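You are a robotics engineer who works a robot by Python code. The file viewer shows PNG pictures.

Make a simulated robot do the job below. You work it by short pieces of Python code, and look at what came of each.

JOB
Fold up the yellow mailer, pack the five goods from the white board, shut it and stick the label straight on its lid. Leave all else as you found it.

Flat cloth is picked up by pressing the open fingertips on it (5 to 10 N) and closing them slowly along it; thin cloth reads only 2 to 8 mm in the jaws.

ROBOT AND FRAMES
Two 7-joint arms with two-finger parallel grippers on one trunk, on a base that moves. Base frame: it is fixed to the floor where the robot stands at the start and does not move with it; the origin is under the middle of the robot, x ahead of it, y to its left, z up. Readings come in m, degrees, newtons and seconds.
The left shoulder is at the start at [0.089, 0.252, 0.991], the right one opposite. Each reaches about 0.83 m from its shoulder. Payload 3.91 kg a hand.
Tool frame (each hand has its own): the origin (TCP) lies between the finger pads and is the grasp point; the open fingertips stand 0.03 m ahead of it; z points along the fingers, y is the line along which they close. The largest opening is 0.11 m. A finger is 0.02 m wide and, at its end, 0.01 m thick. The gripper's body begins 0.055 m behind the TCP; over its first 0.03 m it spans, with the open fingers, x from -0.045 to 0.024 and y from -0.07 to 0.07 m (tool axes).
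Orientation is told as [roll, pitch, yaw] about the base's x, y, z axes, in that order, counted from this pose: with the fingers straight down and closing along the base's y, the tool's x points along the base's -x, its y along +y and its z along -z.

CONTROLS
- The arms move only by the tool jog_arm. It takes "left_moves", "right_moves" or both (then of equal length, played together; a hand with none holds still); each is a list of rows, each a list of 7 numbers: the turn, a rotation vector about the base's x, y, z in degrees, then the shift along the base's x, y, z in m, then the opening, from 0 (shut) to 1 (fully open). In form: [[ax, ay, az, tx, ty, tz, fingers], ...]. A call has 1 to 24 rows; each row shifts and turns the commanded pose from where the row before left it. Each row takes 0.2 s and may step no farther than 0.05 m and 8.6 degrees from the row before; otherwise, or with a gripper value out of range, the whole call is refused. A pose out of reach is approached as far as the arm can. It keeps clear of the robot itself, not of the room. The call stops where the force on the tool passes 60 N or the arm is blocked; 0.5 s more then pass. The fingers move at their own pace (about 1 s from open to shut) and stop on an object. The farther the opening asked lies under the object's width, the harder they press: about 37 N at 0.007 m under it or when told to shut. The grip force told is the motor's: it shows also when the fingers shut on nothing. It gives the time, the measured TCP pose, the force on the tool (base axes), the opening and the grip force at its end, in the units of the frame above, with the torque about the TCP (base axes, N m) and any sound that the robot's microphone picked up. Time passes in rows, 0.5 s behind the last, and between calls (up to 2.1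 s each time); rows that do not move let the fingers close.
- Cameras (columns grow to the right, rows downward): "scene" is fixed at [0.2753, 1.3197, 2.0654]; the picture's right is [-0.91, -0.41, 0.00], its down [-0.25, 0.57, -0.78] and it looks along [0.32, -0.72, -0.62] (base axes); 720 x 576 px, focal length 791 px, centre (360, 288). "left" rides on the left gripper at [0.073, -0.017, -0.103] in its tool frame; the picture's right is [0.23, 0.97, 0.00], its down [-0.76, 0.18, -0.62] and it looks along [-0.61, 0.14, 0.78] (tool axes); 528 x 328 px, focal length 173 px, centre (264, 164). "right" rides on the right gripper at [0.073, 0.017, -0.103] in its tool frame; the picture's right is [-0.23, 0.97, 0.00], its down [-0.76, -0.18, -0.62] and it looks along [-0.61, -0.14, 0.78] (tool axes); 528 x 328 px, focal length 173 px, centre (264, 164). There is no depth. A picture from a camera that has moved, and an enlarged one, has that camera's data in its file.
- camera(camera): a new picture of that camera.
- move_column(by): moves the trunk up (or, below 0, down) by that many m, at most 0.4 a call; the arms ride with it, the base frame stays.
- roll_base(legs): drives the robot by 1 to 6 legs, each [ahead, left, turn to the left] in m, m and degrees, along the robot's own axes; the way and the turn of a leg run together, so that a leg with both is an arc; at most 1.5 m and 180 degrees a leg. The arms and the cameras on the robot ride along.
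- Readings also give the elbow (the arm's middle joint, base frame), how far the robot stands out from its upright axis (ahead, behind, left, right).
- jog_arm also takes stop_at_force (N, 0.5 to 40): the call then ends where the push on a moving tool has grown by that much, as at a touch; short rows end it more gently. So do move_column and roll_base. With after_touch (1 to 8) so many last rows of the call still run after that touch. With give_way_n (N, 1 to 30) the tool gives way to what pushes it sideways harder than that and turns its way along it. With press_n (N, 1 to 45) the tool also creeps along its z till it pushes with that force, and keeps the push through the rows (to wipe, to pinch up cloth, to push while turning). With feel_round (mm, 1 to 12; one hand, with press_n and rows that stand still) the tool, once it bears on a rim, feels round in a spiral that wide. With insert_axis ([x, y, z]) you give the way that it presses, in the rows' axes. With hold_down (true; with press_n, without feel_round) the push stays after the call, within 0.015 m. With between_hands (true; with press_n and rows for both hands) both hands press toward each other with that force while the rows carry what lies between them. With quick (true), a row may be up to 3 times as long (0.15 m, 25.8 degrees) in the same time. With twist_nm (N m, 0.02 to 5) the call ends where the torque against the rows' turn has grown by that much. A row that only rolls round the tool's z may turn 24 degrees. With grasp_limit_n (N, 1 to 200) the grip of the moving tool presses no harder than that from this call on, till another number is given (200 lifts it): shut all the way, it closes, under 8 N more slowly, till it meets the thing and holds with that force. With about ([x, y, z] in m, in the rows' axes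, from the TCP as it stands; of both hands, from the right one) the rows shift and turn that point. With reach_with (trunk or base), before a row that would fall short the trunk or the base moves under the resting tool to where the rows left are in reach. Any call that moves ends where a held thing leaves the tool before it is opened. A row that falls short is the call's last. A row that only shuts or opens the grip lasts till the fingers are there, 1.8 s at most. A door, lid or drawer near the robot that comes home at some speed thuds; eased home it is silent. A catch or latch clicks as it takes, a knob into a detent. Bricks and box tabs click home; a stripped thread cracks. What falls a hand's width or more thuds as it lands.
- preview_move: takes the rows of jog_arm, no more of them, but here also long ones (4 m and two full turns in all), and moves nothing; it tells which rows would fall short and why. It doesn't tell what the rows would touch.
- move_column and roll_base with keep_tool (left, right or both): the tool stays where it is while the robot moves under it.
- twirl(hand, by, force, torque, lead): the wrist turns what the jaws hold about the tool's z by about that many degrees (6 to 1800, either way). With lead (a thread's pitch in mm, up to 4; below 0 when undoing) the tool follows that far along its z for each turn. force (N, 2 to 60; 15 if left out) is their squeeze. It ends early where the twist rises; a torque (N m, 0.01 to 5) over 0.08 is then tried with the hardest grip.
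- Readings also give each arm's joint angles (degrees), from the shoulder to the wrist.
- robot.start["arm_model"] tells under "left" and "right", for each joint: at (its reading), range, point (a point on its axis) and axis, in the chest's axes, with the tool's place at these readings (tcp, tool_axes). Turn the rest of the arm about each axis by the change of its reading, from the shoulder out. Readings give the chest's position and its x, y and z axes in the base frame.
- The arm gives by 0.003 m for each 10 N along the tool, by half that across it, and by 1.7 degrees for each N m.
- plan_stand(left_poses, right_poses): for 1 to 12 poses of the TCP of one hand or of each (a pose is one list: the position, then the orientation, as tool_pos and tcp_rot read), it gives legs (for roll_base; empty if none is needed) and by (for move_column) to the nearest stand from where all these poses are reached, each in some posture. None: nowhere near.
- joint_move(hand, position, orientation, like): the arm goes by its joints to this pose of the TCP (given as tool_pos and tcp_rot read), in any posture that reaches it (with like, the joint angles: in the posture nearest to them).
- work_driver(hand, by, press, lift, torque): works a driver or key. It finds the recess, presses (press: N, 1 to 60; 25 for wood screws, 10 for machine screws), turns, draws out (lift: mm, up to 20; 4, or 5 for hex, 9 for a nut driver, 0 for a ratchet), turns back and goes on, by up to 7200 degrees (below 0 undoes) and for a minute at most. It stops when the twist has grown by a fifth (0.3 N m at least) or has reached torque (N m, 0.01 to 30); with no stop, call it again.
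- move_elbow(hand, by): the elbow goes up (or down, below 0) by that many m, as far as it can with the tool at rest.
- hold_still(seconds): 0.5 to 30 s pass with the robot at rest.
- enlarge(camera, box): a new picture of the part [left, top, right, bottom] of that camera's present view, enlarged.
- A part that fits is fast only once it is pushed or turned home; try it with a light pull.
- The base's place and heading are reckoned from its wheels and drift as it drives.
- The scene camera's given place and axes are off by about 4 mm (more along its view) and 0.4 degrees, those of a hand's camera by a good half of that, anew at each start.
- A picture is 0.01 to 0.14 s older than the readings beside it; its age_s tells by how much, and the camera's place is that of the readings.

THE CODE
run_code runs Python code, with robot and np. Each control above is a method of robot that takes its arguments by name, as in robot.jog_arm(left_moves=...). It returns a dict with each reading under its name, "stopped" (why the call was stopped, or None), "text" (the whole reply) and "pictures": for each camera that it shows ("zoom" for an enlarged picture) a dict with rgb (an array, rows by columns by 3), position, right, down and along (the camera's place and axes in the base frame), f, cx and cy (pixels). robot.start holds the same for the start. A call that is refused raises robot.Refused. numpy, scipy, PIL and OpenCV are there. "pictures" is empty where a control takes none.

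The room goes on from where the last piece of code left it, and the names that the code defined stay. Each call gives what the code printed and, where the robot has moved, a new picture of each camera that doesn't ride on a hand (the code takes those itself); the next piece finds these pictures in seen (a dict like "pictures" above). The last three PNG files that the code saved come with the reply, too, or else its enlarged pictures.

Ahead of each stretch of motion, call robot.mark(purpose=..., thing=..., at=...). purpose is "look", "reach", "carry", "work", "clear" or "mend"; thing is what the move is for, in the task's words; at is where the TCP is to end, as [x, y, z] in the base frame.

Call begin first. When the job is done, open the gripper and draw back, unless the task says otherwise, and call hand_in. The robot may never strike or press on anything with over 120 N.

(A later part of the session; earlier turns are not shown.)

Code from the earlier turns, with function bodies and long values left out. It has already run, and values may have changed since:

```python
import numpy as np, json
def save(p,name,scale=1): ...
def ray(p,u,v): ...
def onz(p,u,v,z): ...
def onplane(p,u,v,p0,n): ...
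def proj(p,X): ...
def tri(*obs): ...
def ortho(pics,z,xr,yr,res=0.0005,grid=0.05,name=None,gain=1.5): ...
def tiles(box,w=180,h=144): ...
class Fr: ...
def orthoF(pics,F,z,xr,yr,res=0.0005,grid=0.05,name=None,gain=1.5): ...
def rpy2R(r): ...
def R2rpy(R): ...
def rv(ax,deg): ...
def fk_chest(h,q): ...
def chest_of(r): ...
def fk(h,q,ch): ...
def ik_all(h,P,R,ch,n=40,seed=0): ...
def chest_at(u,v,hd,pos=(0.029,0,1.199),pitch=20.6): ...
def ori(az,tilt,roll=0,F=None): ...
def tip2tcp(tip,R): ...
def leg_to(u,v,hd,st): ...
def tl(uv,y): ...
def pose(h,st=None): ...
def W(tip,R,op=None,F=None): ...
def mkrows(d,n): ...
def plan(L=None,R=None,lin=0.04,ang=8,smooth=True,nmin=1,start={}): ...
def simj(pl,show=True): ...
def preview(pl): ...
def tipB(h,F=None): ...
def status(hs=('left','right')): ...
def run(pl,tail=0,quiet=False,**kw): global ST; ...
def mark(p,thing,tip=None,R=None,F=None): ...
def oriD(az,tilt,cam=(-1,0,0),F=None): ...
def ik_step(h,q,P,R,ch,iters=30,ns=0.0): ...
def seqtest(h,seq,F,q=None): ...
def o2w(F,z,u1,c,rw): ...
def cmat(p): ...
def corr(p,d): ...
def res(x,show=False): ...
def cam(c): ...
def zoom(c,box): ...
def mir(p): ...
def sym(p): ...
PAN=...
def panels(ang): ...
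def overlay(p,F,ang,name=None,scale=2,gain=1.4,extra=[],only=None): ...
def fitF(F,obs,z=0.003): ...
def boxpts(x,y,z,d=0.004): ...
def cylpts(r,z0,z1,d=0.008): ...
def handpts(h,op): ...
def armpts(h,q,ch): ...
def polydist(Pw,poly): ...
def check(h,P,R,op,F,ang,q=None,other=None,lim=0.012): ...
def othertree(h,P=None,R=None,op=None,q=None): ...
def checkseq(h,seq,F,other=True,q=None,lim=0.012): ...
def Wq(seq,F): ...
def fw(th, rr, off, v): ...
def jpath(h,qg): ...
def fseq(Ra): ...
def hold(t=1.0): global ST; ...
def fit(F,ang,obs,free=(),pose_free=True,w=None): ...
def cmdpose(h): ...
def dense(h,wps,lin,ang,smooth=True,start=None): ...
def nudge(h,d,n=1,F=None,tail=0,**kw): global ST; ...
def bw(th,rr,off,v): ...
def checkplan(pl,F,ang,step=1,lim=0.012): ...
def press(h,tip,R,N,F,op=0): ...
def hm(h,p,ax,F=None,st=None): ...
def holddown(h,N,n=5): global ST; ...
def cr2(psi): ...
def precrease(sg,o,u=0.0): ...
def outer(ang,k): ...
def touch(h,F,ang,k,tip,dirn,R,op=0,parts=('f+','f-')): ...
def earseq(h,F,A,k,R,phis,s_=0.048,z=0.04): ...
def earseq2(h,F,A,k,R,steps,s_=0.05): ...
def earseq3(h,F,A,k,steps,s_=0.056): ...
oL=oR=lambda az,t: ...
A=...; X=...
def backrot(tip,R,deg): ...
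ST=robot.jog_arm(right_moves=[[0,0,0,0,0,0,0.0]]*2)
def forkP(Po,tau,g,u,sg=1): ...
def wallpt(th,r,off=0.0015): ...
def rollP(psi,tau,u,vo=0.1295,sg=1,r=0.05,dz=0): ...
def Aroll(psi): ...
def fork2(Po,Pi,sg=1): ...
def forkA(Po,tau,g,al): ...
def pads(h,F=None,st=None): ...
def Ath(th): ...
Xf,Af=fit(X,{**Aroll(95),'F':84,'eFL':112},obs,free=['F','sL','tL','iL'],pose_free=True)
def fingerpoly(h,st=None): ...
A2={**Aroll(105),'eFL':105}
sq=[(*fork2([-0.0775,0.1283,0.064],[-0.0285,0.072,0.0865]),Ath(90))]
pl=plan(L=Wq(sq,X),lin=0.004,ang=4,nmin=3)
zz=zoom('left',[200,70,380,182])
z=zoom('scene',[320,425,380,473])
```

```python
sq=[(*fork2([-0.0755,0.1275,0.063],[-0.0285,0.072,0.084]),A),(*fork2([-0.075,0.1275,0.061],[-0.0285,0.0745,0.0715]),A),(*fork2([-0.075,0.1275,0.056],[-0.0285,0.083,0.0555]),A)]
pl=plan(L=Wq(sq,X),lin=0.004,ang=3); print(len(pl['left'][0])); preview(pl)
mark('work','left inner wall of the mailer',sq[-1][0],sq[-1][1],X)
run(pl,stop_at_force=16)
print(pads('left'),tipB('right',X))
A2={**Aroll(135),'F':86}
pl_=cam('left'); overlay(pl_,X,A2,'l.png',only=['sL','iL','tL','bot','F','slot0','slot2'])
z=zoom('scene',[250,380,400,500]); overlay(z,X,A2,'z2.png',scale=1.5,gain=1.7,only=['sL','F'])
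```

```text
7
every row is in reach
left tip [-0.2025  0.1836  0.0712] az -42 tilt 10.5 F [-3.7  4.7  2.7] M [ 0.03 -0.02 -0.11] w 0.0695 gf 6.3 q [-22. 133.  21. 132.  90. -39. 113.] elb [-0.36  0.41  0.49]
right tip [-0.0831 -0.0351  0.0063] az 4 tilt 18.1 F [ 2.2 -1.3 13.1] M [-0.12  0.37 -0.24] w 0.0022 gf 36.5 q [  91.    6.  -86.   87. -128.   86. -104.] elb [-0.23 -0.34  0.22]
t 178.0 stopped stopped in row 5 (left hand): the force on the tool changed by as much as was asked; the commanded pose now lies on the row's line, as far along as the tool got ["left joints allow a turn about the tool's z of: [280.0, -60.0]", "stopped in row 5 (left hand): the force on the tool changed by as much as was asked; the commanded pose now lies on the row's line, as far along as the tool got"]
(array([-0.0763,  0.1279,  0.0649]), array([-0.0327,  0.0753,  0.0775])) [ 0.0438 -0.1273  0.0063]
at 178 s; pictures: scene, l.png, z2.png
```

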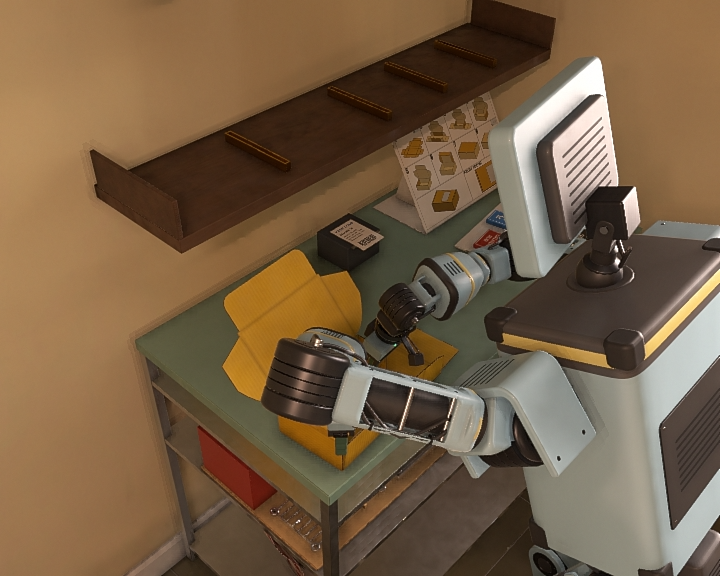

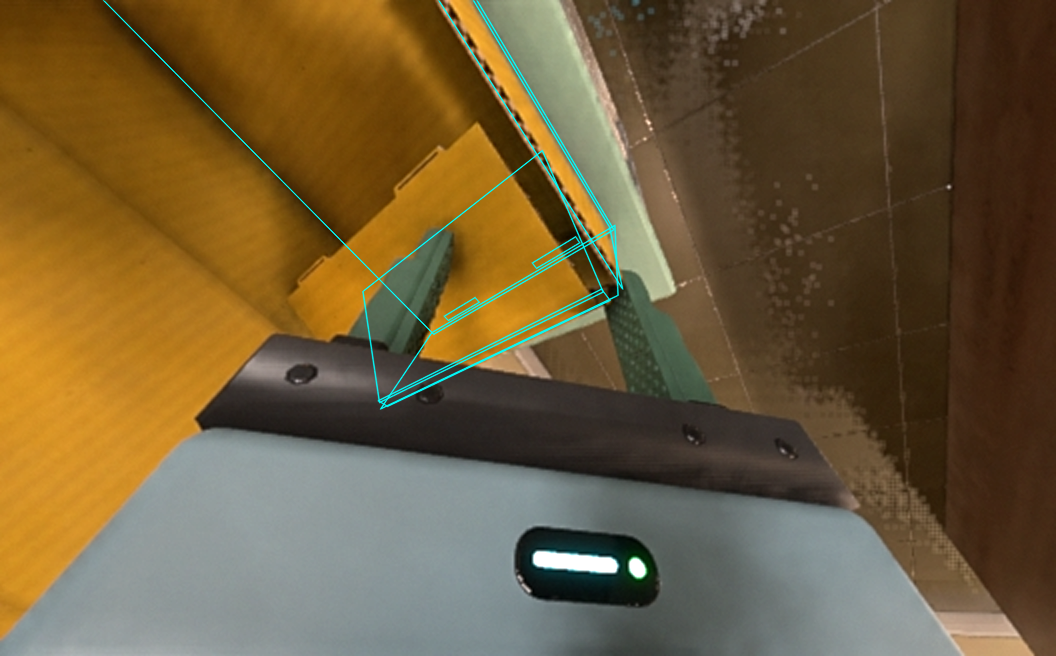

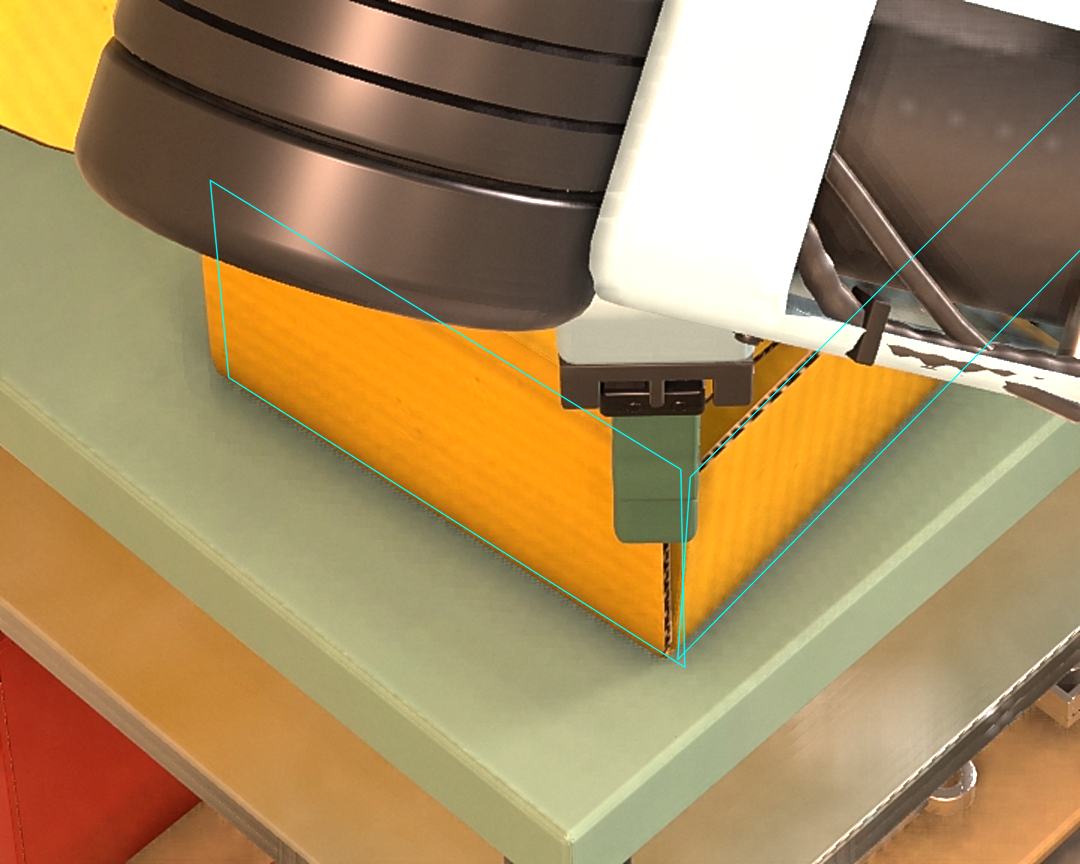

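```python
zz=zoom('left',[250,100,340,156]); overlay(zz,X,None,'z.png',scale=2,gain=2.2)
z3=zoom('left',[110,90,230,190]); overlay(z3,X,None,'z2.png',scale=2,gain=2.2)
pr=cam('right'); overlay(pr,X,None,'r.png',gain=2)
```

```text
at 178 s; pictures: z.png, z2.png, r.png
```

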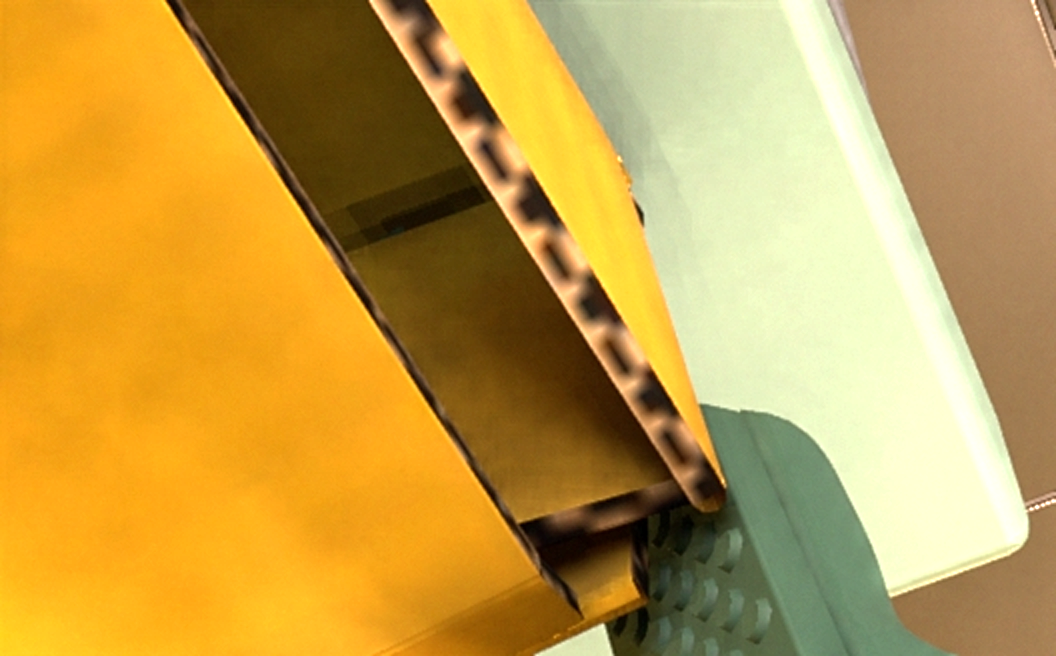

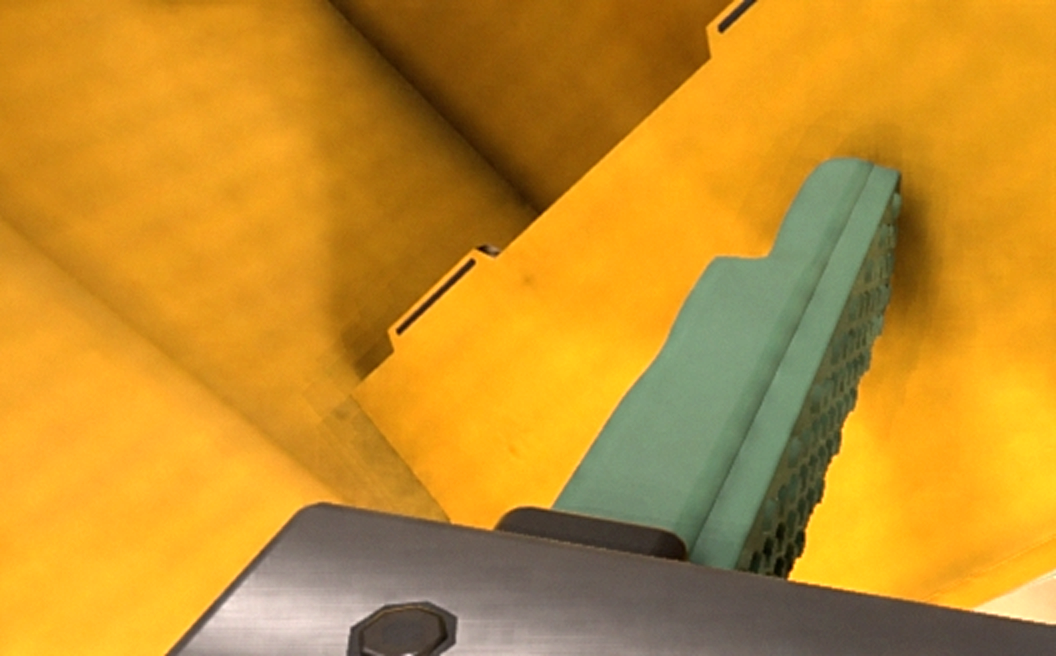

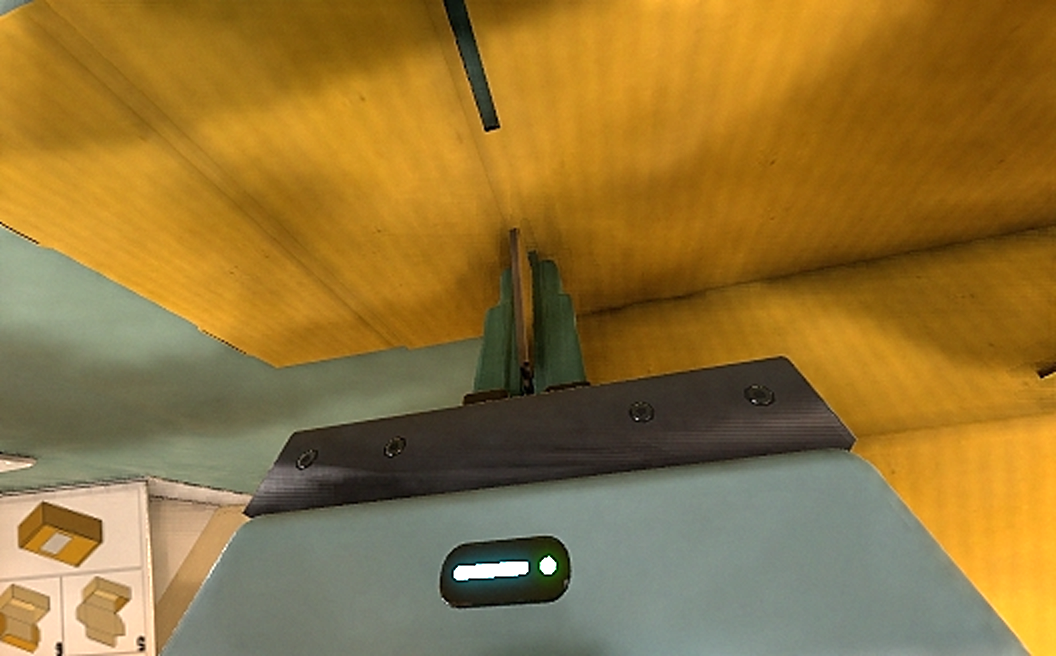

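```python
sq=[(*fork2([-0.0772,0.1278,0.063],[-0.030,0.0735,0.0875]),A),(*fork2([-0.0768,0.1272,0.062],[-0.016,0.073,0.089]),A),(*fork2([-0.0758,0.1265,0.062],[-0.002,0.073,0.0875]),A)]
pl=plan(L=Wq(sq,X),lin=0.004,ang=3.5); print(len(pl['left'][0])); preview(pl)
mark('work','front wall of the mailer',sq[-1][0],sq[-1][1],X)
run(pl)
print(pads('left'),tipB('right',X))
zz=zoom('left',[230,90,350,165]); overlay(zz,X,None,'z.png',scale=2,gain=2.2)
z=zoom('scene',[320,425,380,473]); overlay(z,X,{**Aroll(88),'F':88},'z2.png',scale=1.5,gain=1.7,only=['sL','F'],extra=fingerpoly('left'))
```

```text
7
every row is in reach
left tip [-0.187   0.184   0.0744] az -30 tilt 15.1 F [-4.4  3.3  0.4] M [ 0.14  0.22 -0.01] w 0.0958 gf 2.3 q [-22. 130.  22. 133.  81. -39. 134.] elb [-0.37  0.42  0.48]
right tip [-0.0829 -0.0352  0.0063] az 4 tilt 18.1 F [ 2.2 -2.1 14.8] M [-0.03  0.34 -0.4 ] w 0.0023 gf 36.8 q [  91.    6.  -86.   87. -128.   86. -103.] elb [-0.23 -0.34  0.22]
t 180.0 stopped None ["left joints allow a turn about the tool's z of: [310.0, -40.0]"]
(array([-0.0766,  0.1275,  0.062 ]), array([-0.0015,  0.0736,  0.0869])) [ 0.0441 -0.1275  0.0063]
at 180 s; pictures: scene, z.png, z2.png
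```

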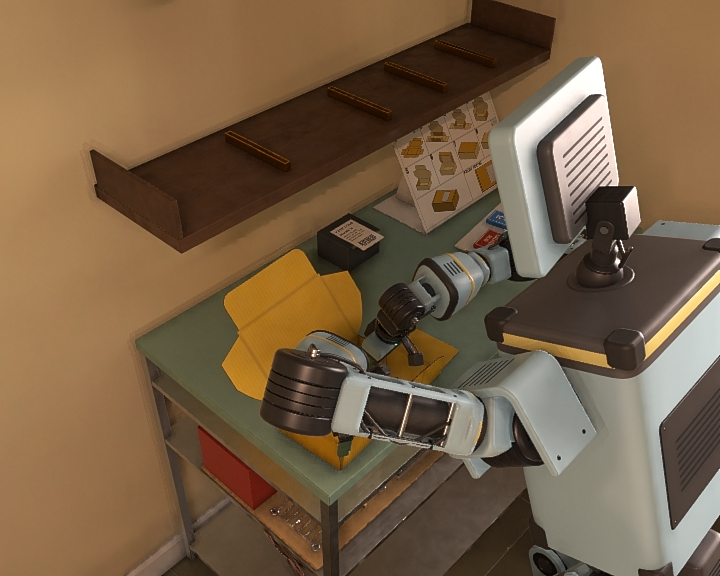

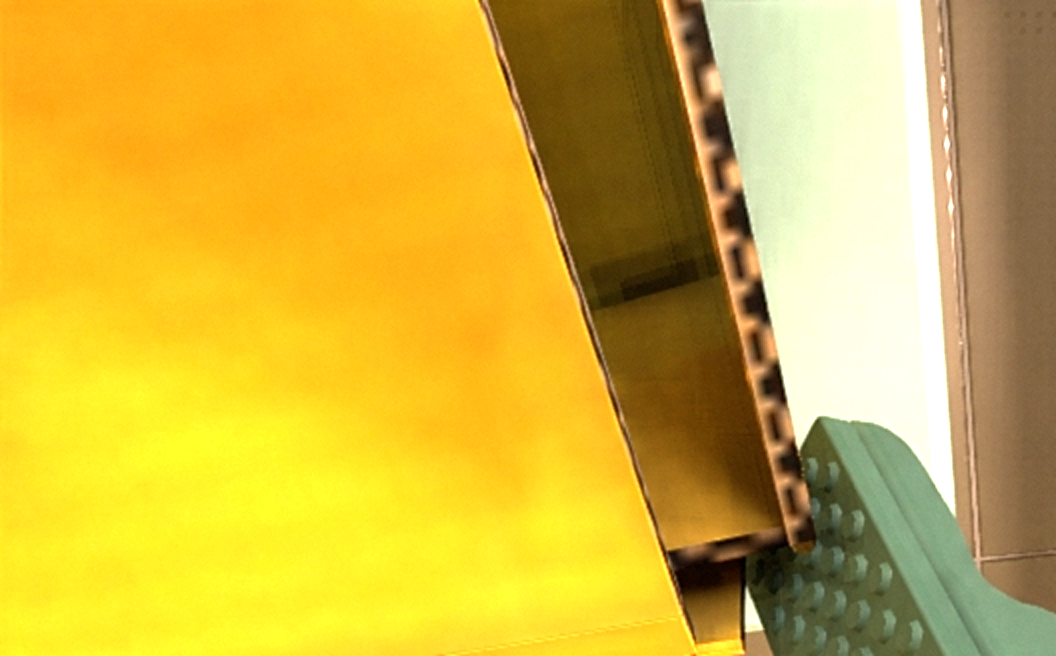

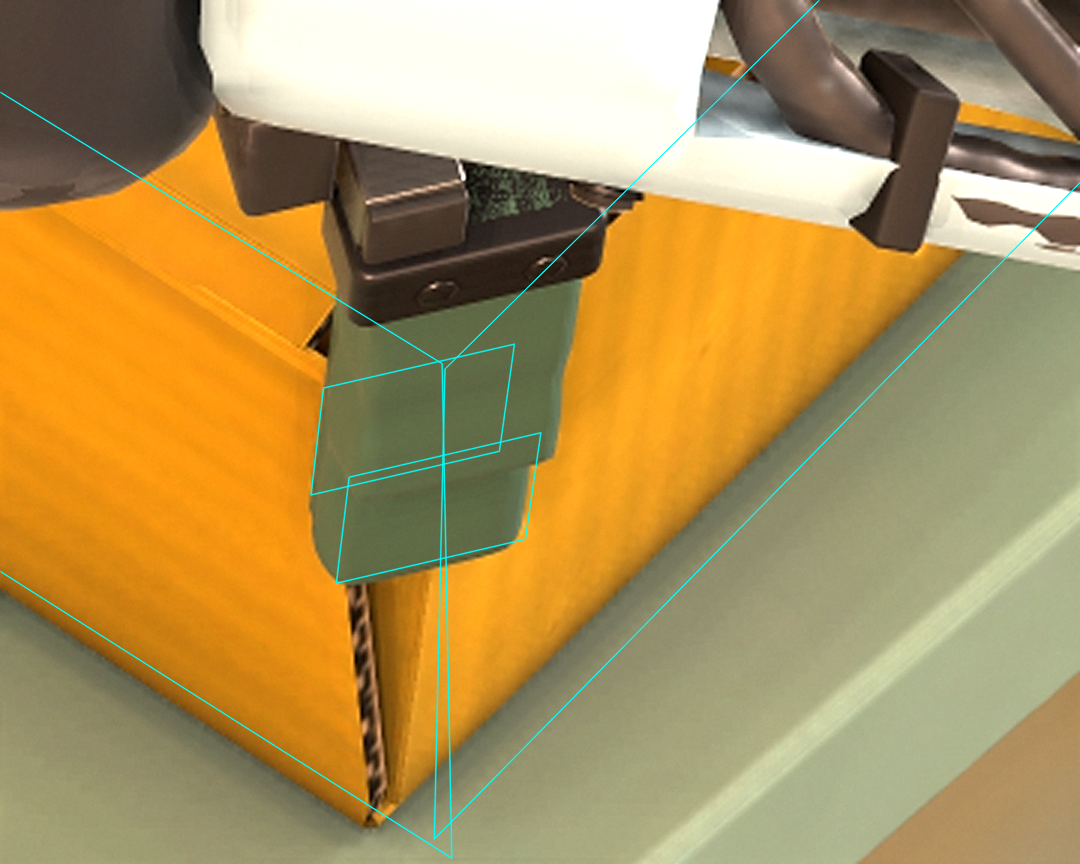

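```python
sq=[(*fork2([-0.0763,0.1285,0.062],[-0.005,0.069,0.0775]),A),(*fork2([-0.076,0.1285,0.060],[-0.016,0.0745,0.061]),A),(*fork2([-0.076,0.1285,0.055],[-0.024,0.080,0.053]),A)]
pl=plan(L=Wq(sq,X),lin=0.004,ang=3.5); print(len(pl['left'][0])); preview(pl)
mark('work','left inner wall of the mailer',sq[-1][0],sq[-1][1],X)
run(pl,stop_at_force=30)
print(pads('left'),tipB('right',X))
A2={**Aroll(130),'F':86}
pl_=cam('left'); overlay(pl_,X,A2,'l.png',only=['sL','iL','tL','bot','F','slot0','slot2'],gain=1.8)
zz=zoom('left',[230,100,350,175]); overlay(zz,X,None,'z.png',scale=2,gain=2.2)
z=zoom('scene',[320,425,380,473]); overlay(z,X,A2,'z2.png',scale=1.5,gain=1.7,only=['sL','F'],extra=fingerpoly('left'))
```

```text
7
every row is in reach
left tip [-0.1975  0.1868  0.0544] az 142 tilt 0.7 F [ 0.2 -0.   0.9] M [-0.03 -0.03 -0.01] w 0.0715 gf 0.7 q [-33. 134.  32. 125.  97. -53. 117.] elb [-0.33  0.39  0.46]
right tip [-0.0827 -0.035   0.0063] az 5 tilt 18.1 F [ 3.3  0.1 13.2] M [-0.08  0.27 -0.39] w 0.0023 gf 37.0 q [  91.    6.  -86.   87. -128.   87. -103.] elb [-0.23 -0.34  0.22]
t 182.3 stopped None ["left joints allow a turn about the tool's z of: [290.0, -60.0]"]
(array([-0.0753,  0.1288,  0.0548]), array([-0.0231,  0.0799,  0.054 ])) [ 0.0442 -0.1273  0.0063]
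at 182 s; pictures: scene, l.png, z.png, z2.png
```

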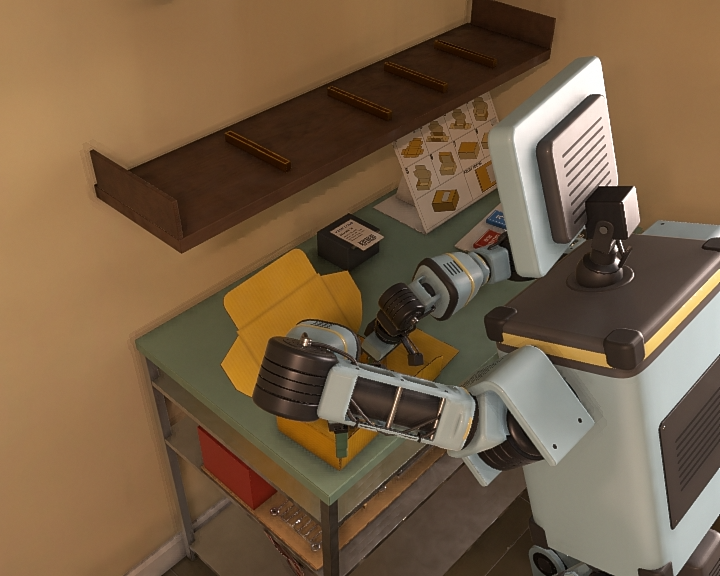

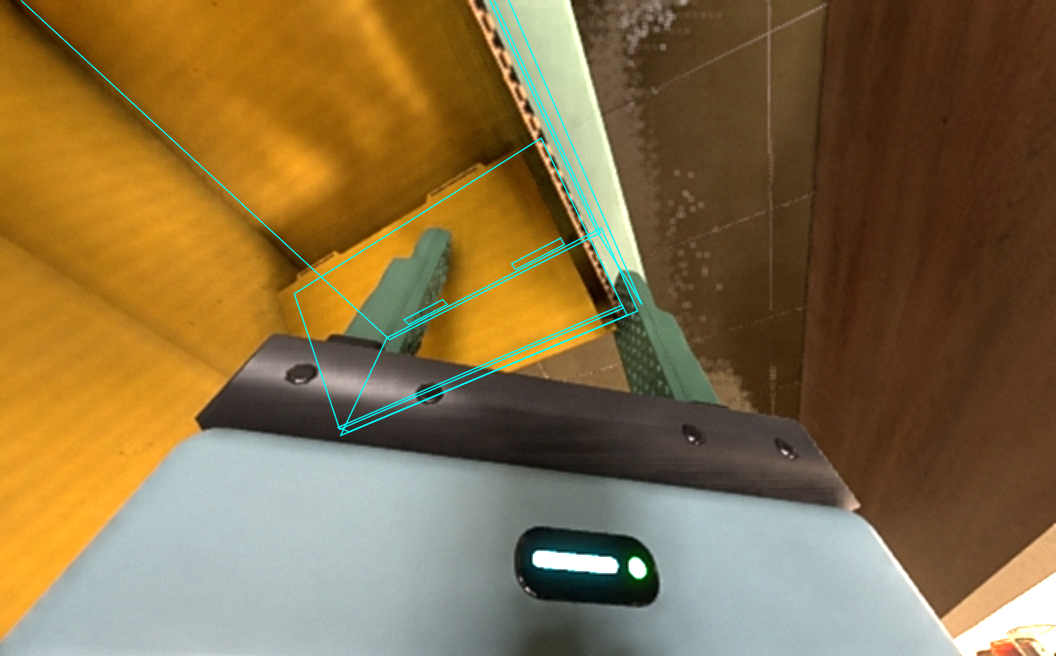

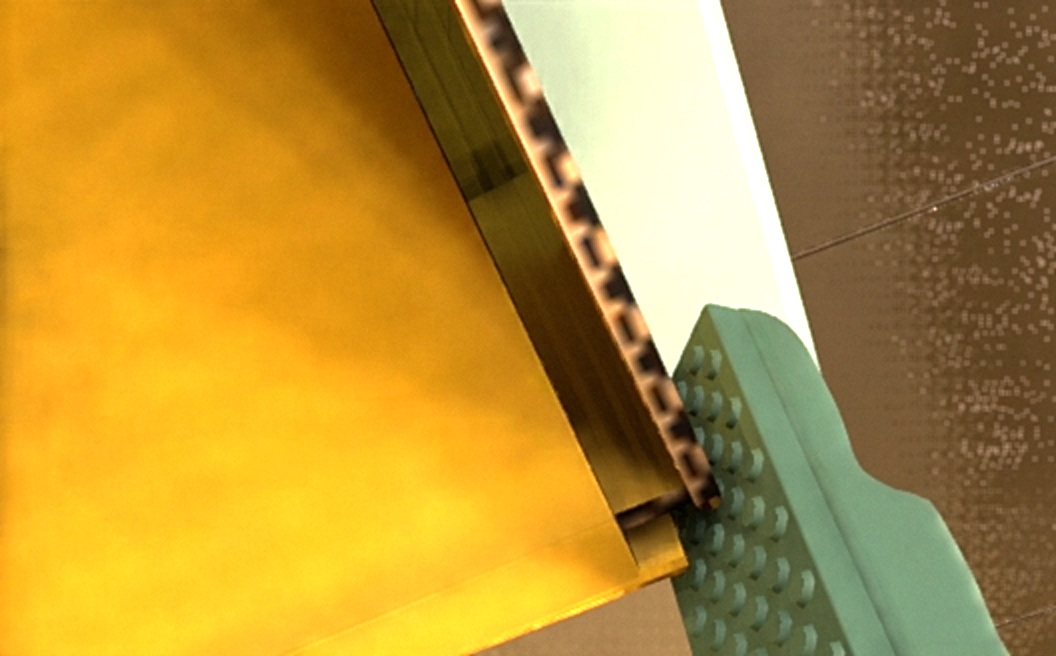

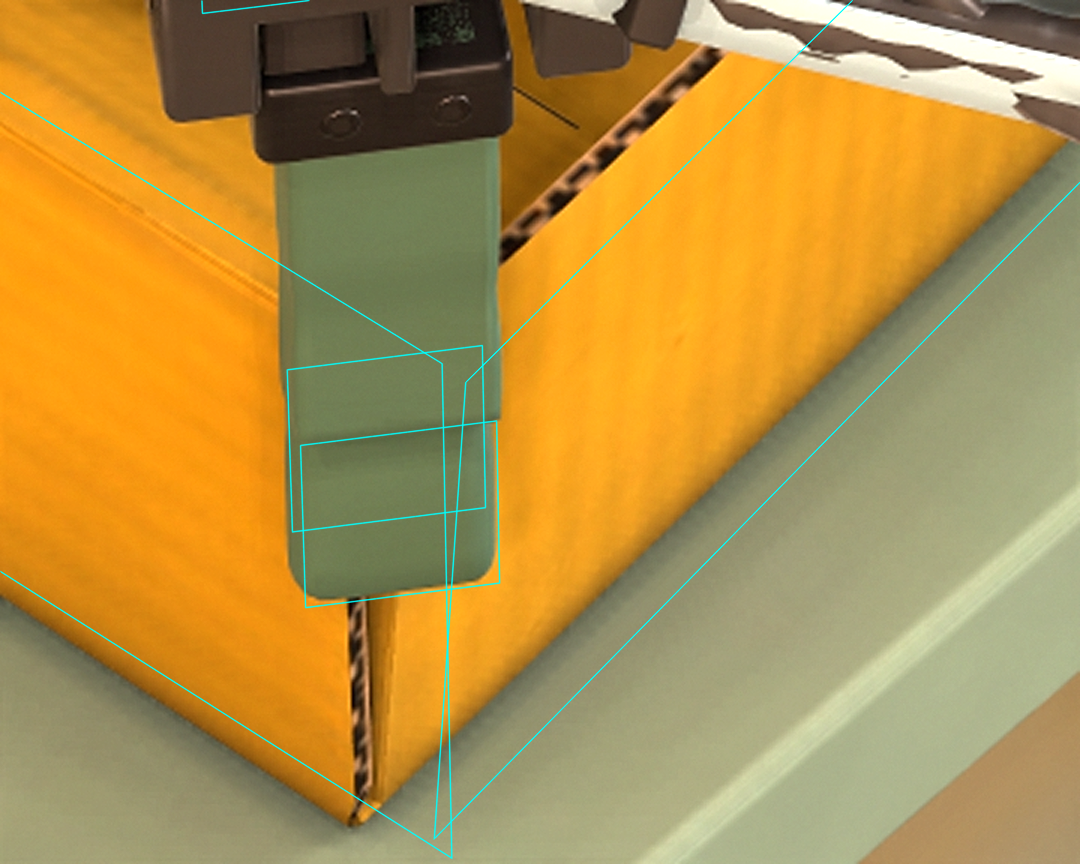

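```python
zs=zoom('scene',[250,300,490,492]); overlay(zs,X,A2,'z2.png',scale=1.5,gain=1.5,only=['sL','F','sR','iR','bot','Bk'])
z=zoom('scene',[320,425,380,473])
P1=X.l(onz(z,(357/1.5,826/1.5),0.859+0.0005)); print(P1)
zb=zoom('scene',[260,400,320,448]); overlay(zb,X,A2,'z.png',scale=1.5,gain=1.5,only=['sL','Bk'])
```

```text
Traceback (most recent call last):
  File "code106", line 3, in <module>
    P1=X.l(onz(z,(357/1.5,826/1.5),0.859+0.0005)); print(P1)
           ~~~^^^^^^^^^^^^^^^^^^^^^^^^^^^^^^^^^^
TypeError: onz() missing 1 required positional argument: 'z'
at 182 s; pictures: z2.png
```

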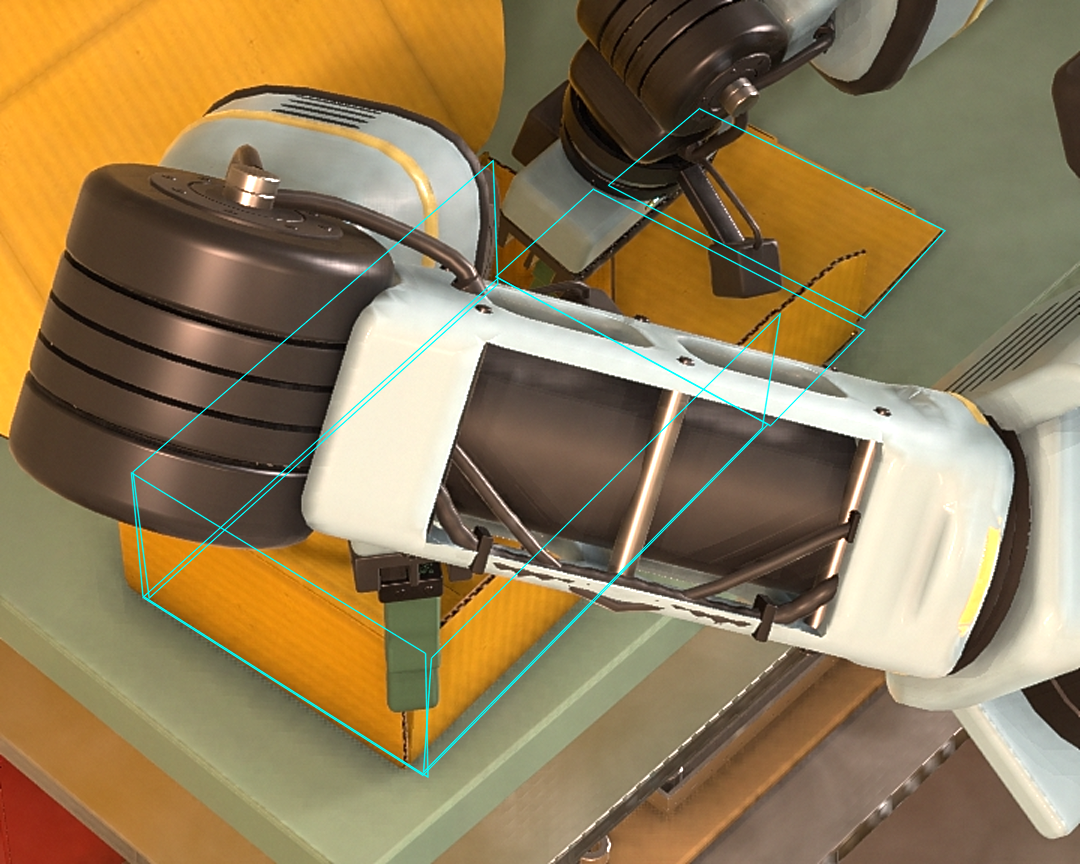

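```python
print(PAN['iR'][2])
X0=X
obs=[('sL',0,z,(372/1.5,812/1.5)),('sL',1,zs,(130/1.5,585/1.5)),('iR',(-0.0748,-0.292),zs,(945/1.5,231/1.5)),('iR',(0.0748,-0.292),zs,(701/1.5,107/1.5))]
Xf,Af=fit(X,{**A2,'sL':88},obs)
overlay(zs,Xf,Af,'z2.png',scale=1.5,gain=1.5,only=['sL','F','sR','iR','bot','Bk','eFR'])
overlay(pl_,Xf,Af,'l.png',only=['sL','iL','tL','bot','F','slot0','slot2'],gain=1.8)
print(pads('left',Xf))
```

```text
[(-0.0772, -0.216), (0.0772, -0.216), (0.0748, -0.292), (-0.0748, -0.292)]
pose [-0.1321  0.0877  4.1048] {'F': 86, 'Bk': 88, 'lid': -40.8, 'dL': 0.5, 'eBL': 90, 'eBR': 90, 'tL': 78.0, 'iL': 52.0, 'eFL': 90, 'eFR': -4, 'sL': 88} res mm [ 0.2  1.   0.3 -1.  -0.8  0.4  0.3 -0.3]
(array([-0.0848,  0.1274,  0.0548]), array([-0.0315,  0.0797,  0.054 ]))
at 182 s; pictures: z2.png, l.png
```

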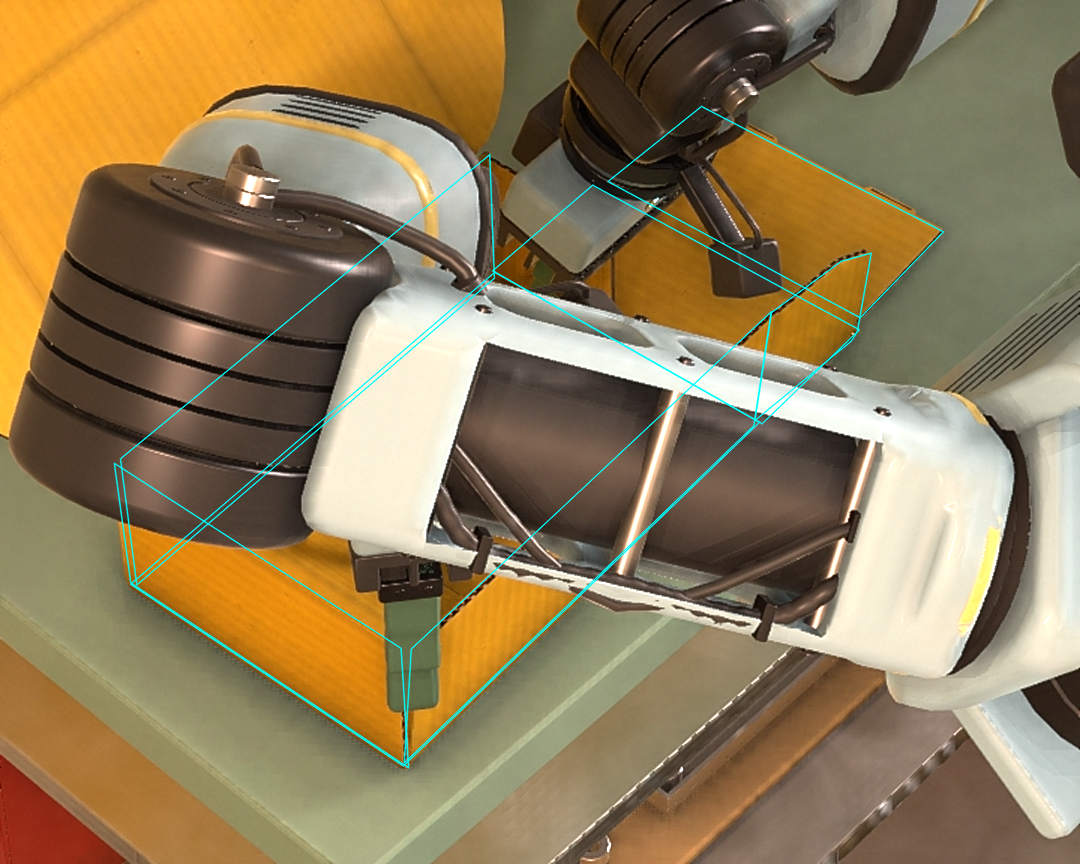

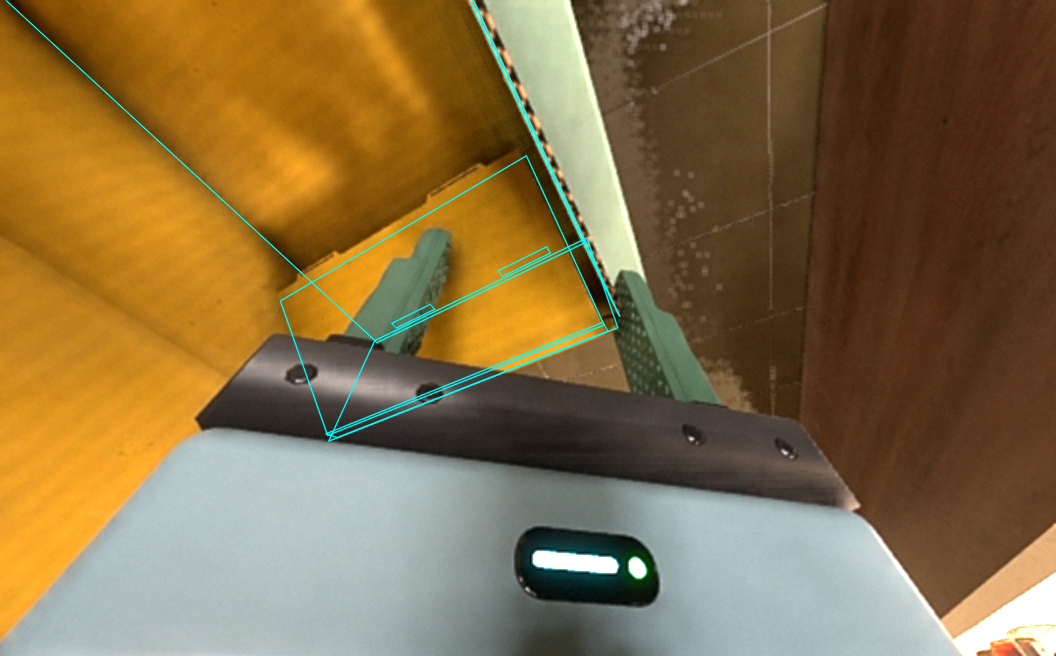

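```python
X=Xf; A.update(F=86,sL=89,eFL=90,eBL=90)
sq=[(*fork2([-0.084,0.1265,0.044],[-0.047,0.0915,0.042]),A),(*fork2([-0.0835,0.1265,0.037],[-0.058,0.103,0.036]),A)]
pl=plan(L=Wq(sq,X),lin=0.004,ang=3.5); print(len(pl['left'][0])); preview(pl)
mark('work','left inner wall of the mailer',sq[-1][0],sq[-1][1],X)
run(pl,stop_at_force=30)
print(pads('left'),tipB('right',X))
A2={**Aroll(163),'F':86}
pl_=cam('left'); overlay(pl_,X,A2,'l.png',only=['sL','iL','tL','bot','F','slot0','slot2'],gain=1.8)
zz=zoom('left',[160,90,350,208]); overlay(zz,X,None,'z.png',scale=2,gain=2.6)
z=zoom('scene',[250,380,400,500]); overlay(z,X,A2,'z2.png',scale=1.5,gain=1.7,only=['sL','F'])
```

```text
7
every row is in reach
left tip [-0.2107  0.1947  0.0412] az 145 tilt 1.3 F [-4.  -0.4 12.5] M [-0.34 -0.18 -0.21] w 0.0356 gf 15.4 q [-34. 133.  30. 126.  94. -52. 116.] elb [-0.33  0.4   0.45]
right tip [-0.0832 -0.0356  0.0066] az 4 tilt 18.1 F [ 3.2 -0.4 14.8] M [-0.09  0.26 -0.46] w 0.0023 gf 36.8 q [  91.    5.  -86.   87. -128.   86. -103.] elb [-0.23 -0.34  0.22]
t 184.0 stopped None ["left joints allow a turn about the tool's z of: [290.0, -50.0]"]
(array([-0.0837,  0.1246,  0.0416]), array([-0.0578,  0.1001,  0.0408])) [ 0.04   -0.1265  0.0066]
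at 184 s; pictures: scene, l.png, z.png, z2.png
```

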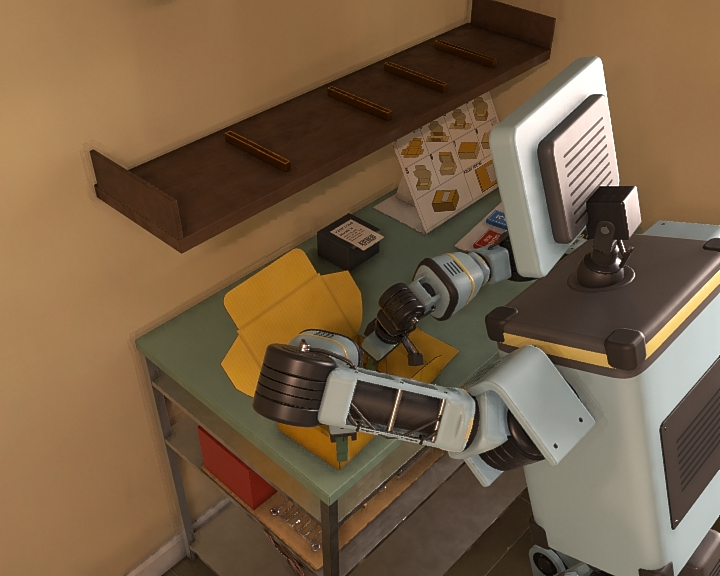

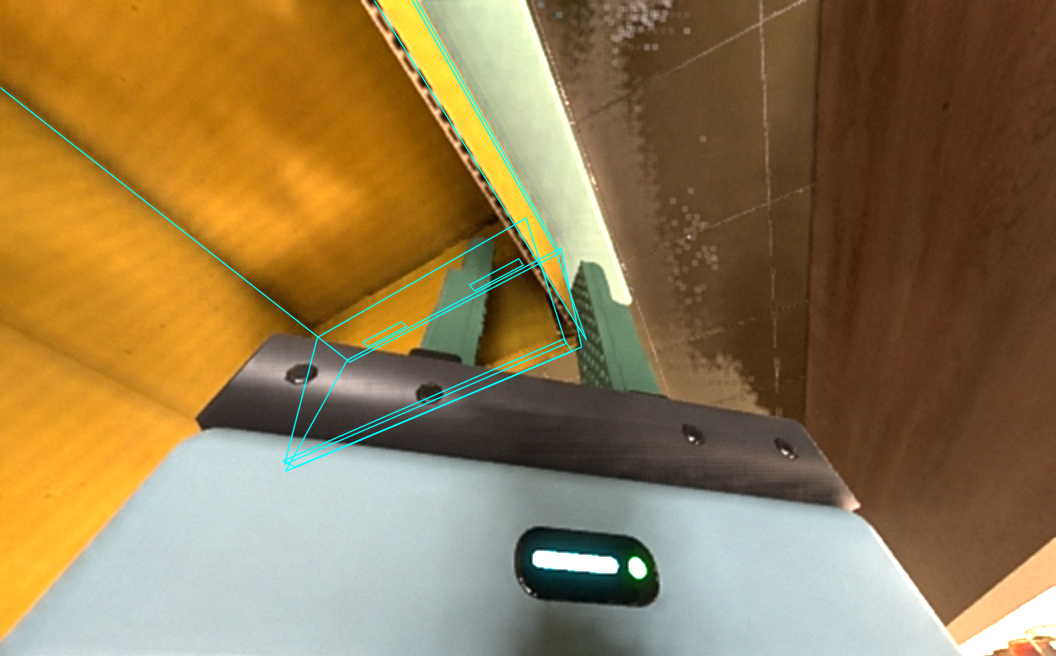

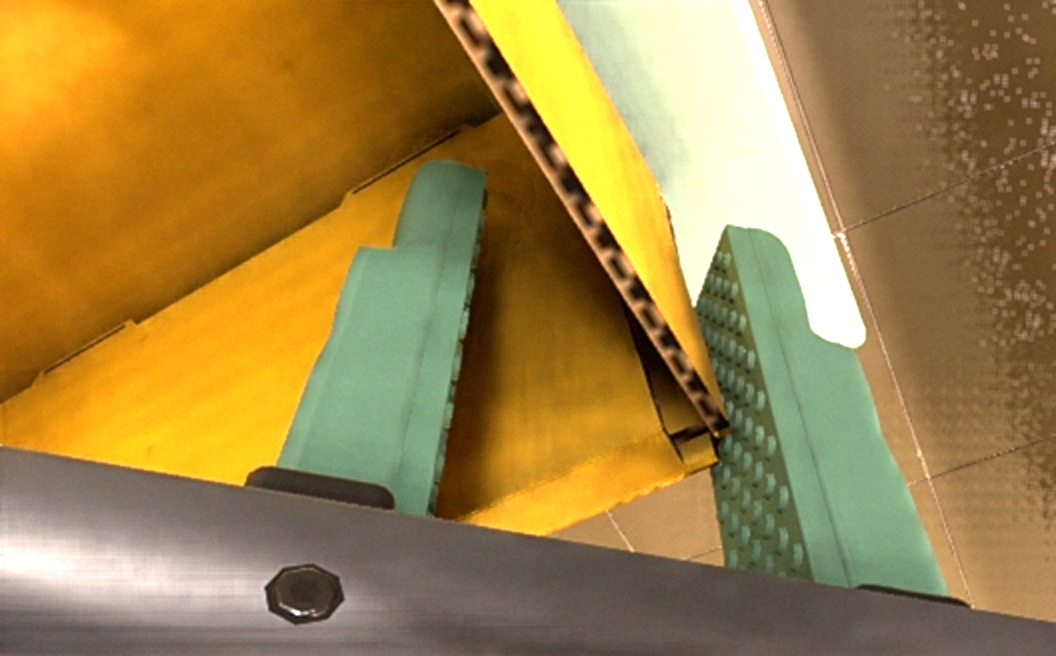

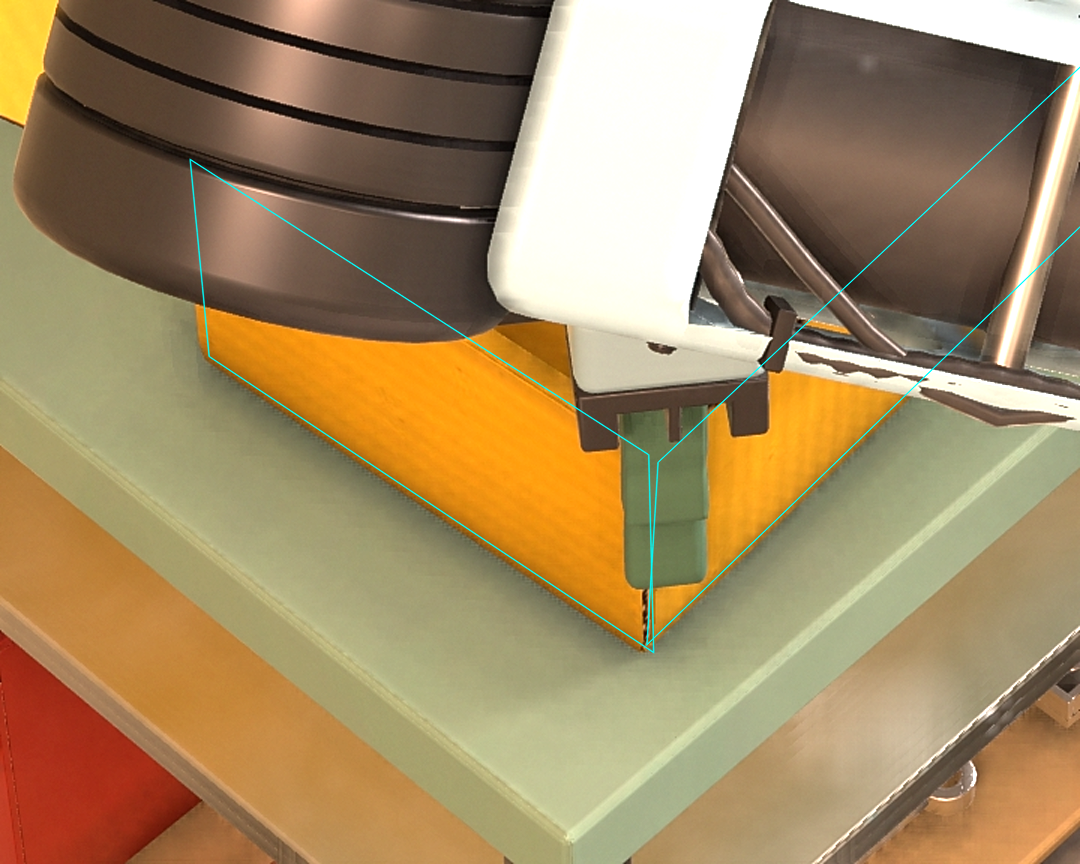

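```python
zt=0.0425
sq=[(*fork2([-0.0825,0.131,zt],[-0.056,0.1005,zt]),A),(*fork2([-0.073,0.136,zt],[-0.054,0.103,zt]),A),(*fork2([-0.061,0.133,zt],[-0.052,0.106,zt]),A),(*fork2([-0.05,0.1295,zt],[-0.05,0.109,zt]),A),(*fork2([-0.05,0.1285,zt-0.001],[-0.05,0.1165,zt-0.001]),A)]
pl=plan(L=Wq(sq,X),lin=0.004,ang=6); print(len(pl['left'][0])); preview(pl)
mark('work','left inner wall of the mailer',sq[-1][0],sq[-1][1],X)
run(pl,tail=1)
print(pads('left'),tipB('right',X)); print([l for l in ST['text'].split('\n') if 'sound' in l or 'click' in l or 'hear' in l])
A2={**Aroll(175),'F':87}
pl_=cam('left'); overlay(pl_,X,A2,'l.png',only=['sL','iL','tL','bot','F','slot0','slot2'],gain=1.8)
zz=zoom('left',[190,40,350,190]); overlay(zz,X,None,'z.png',scale=2,gain=2.6)
```

```text
10
every row is in reach
left tip [-0.194   0.2088  0.0421] az -86 tilt 0.2 F [-6.4 -0.   5.9] M [-0.48 -0.08 -0.34] w 0.0205 gf 30.8 q [-34. 131.  31. 124.  94. -52.  66.] elb [-0.34  0.41  0.45]
right tip [-0.0805 -0.0357  0.0073] az 3 tilt 18.1 F [ 4.5 -0.8 14.2] M [-0.05  0.34 -1.02] w 0.0026 gf 37.0 q [  91.    5.  -86.   87. -128.   87. -102.] elb [-0.23 -0.34  0.22]
t 186.3 stopped None ["left joints allow a turn about the tool's z of: [240.0, -110.0]"]
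(array([-0.0531,  0.1354,  0.0421]), array([-0.053 ,  0.115 ,  0.0421])) [ 0.0427 -0.1267  0.0073]
[]
at 186 s; pictures: scene, l.png, z.png
```

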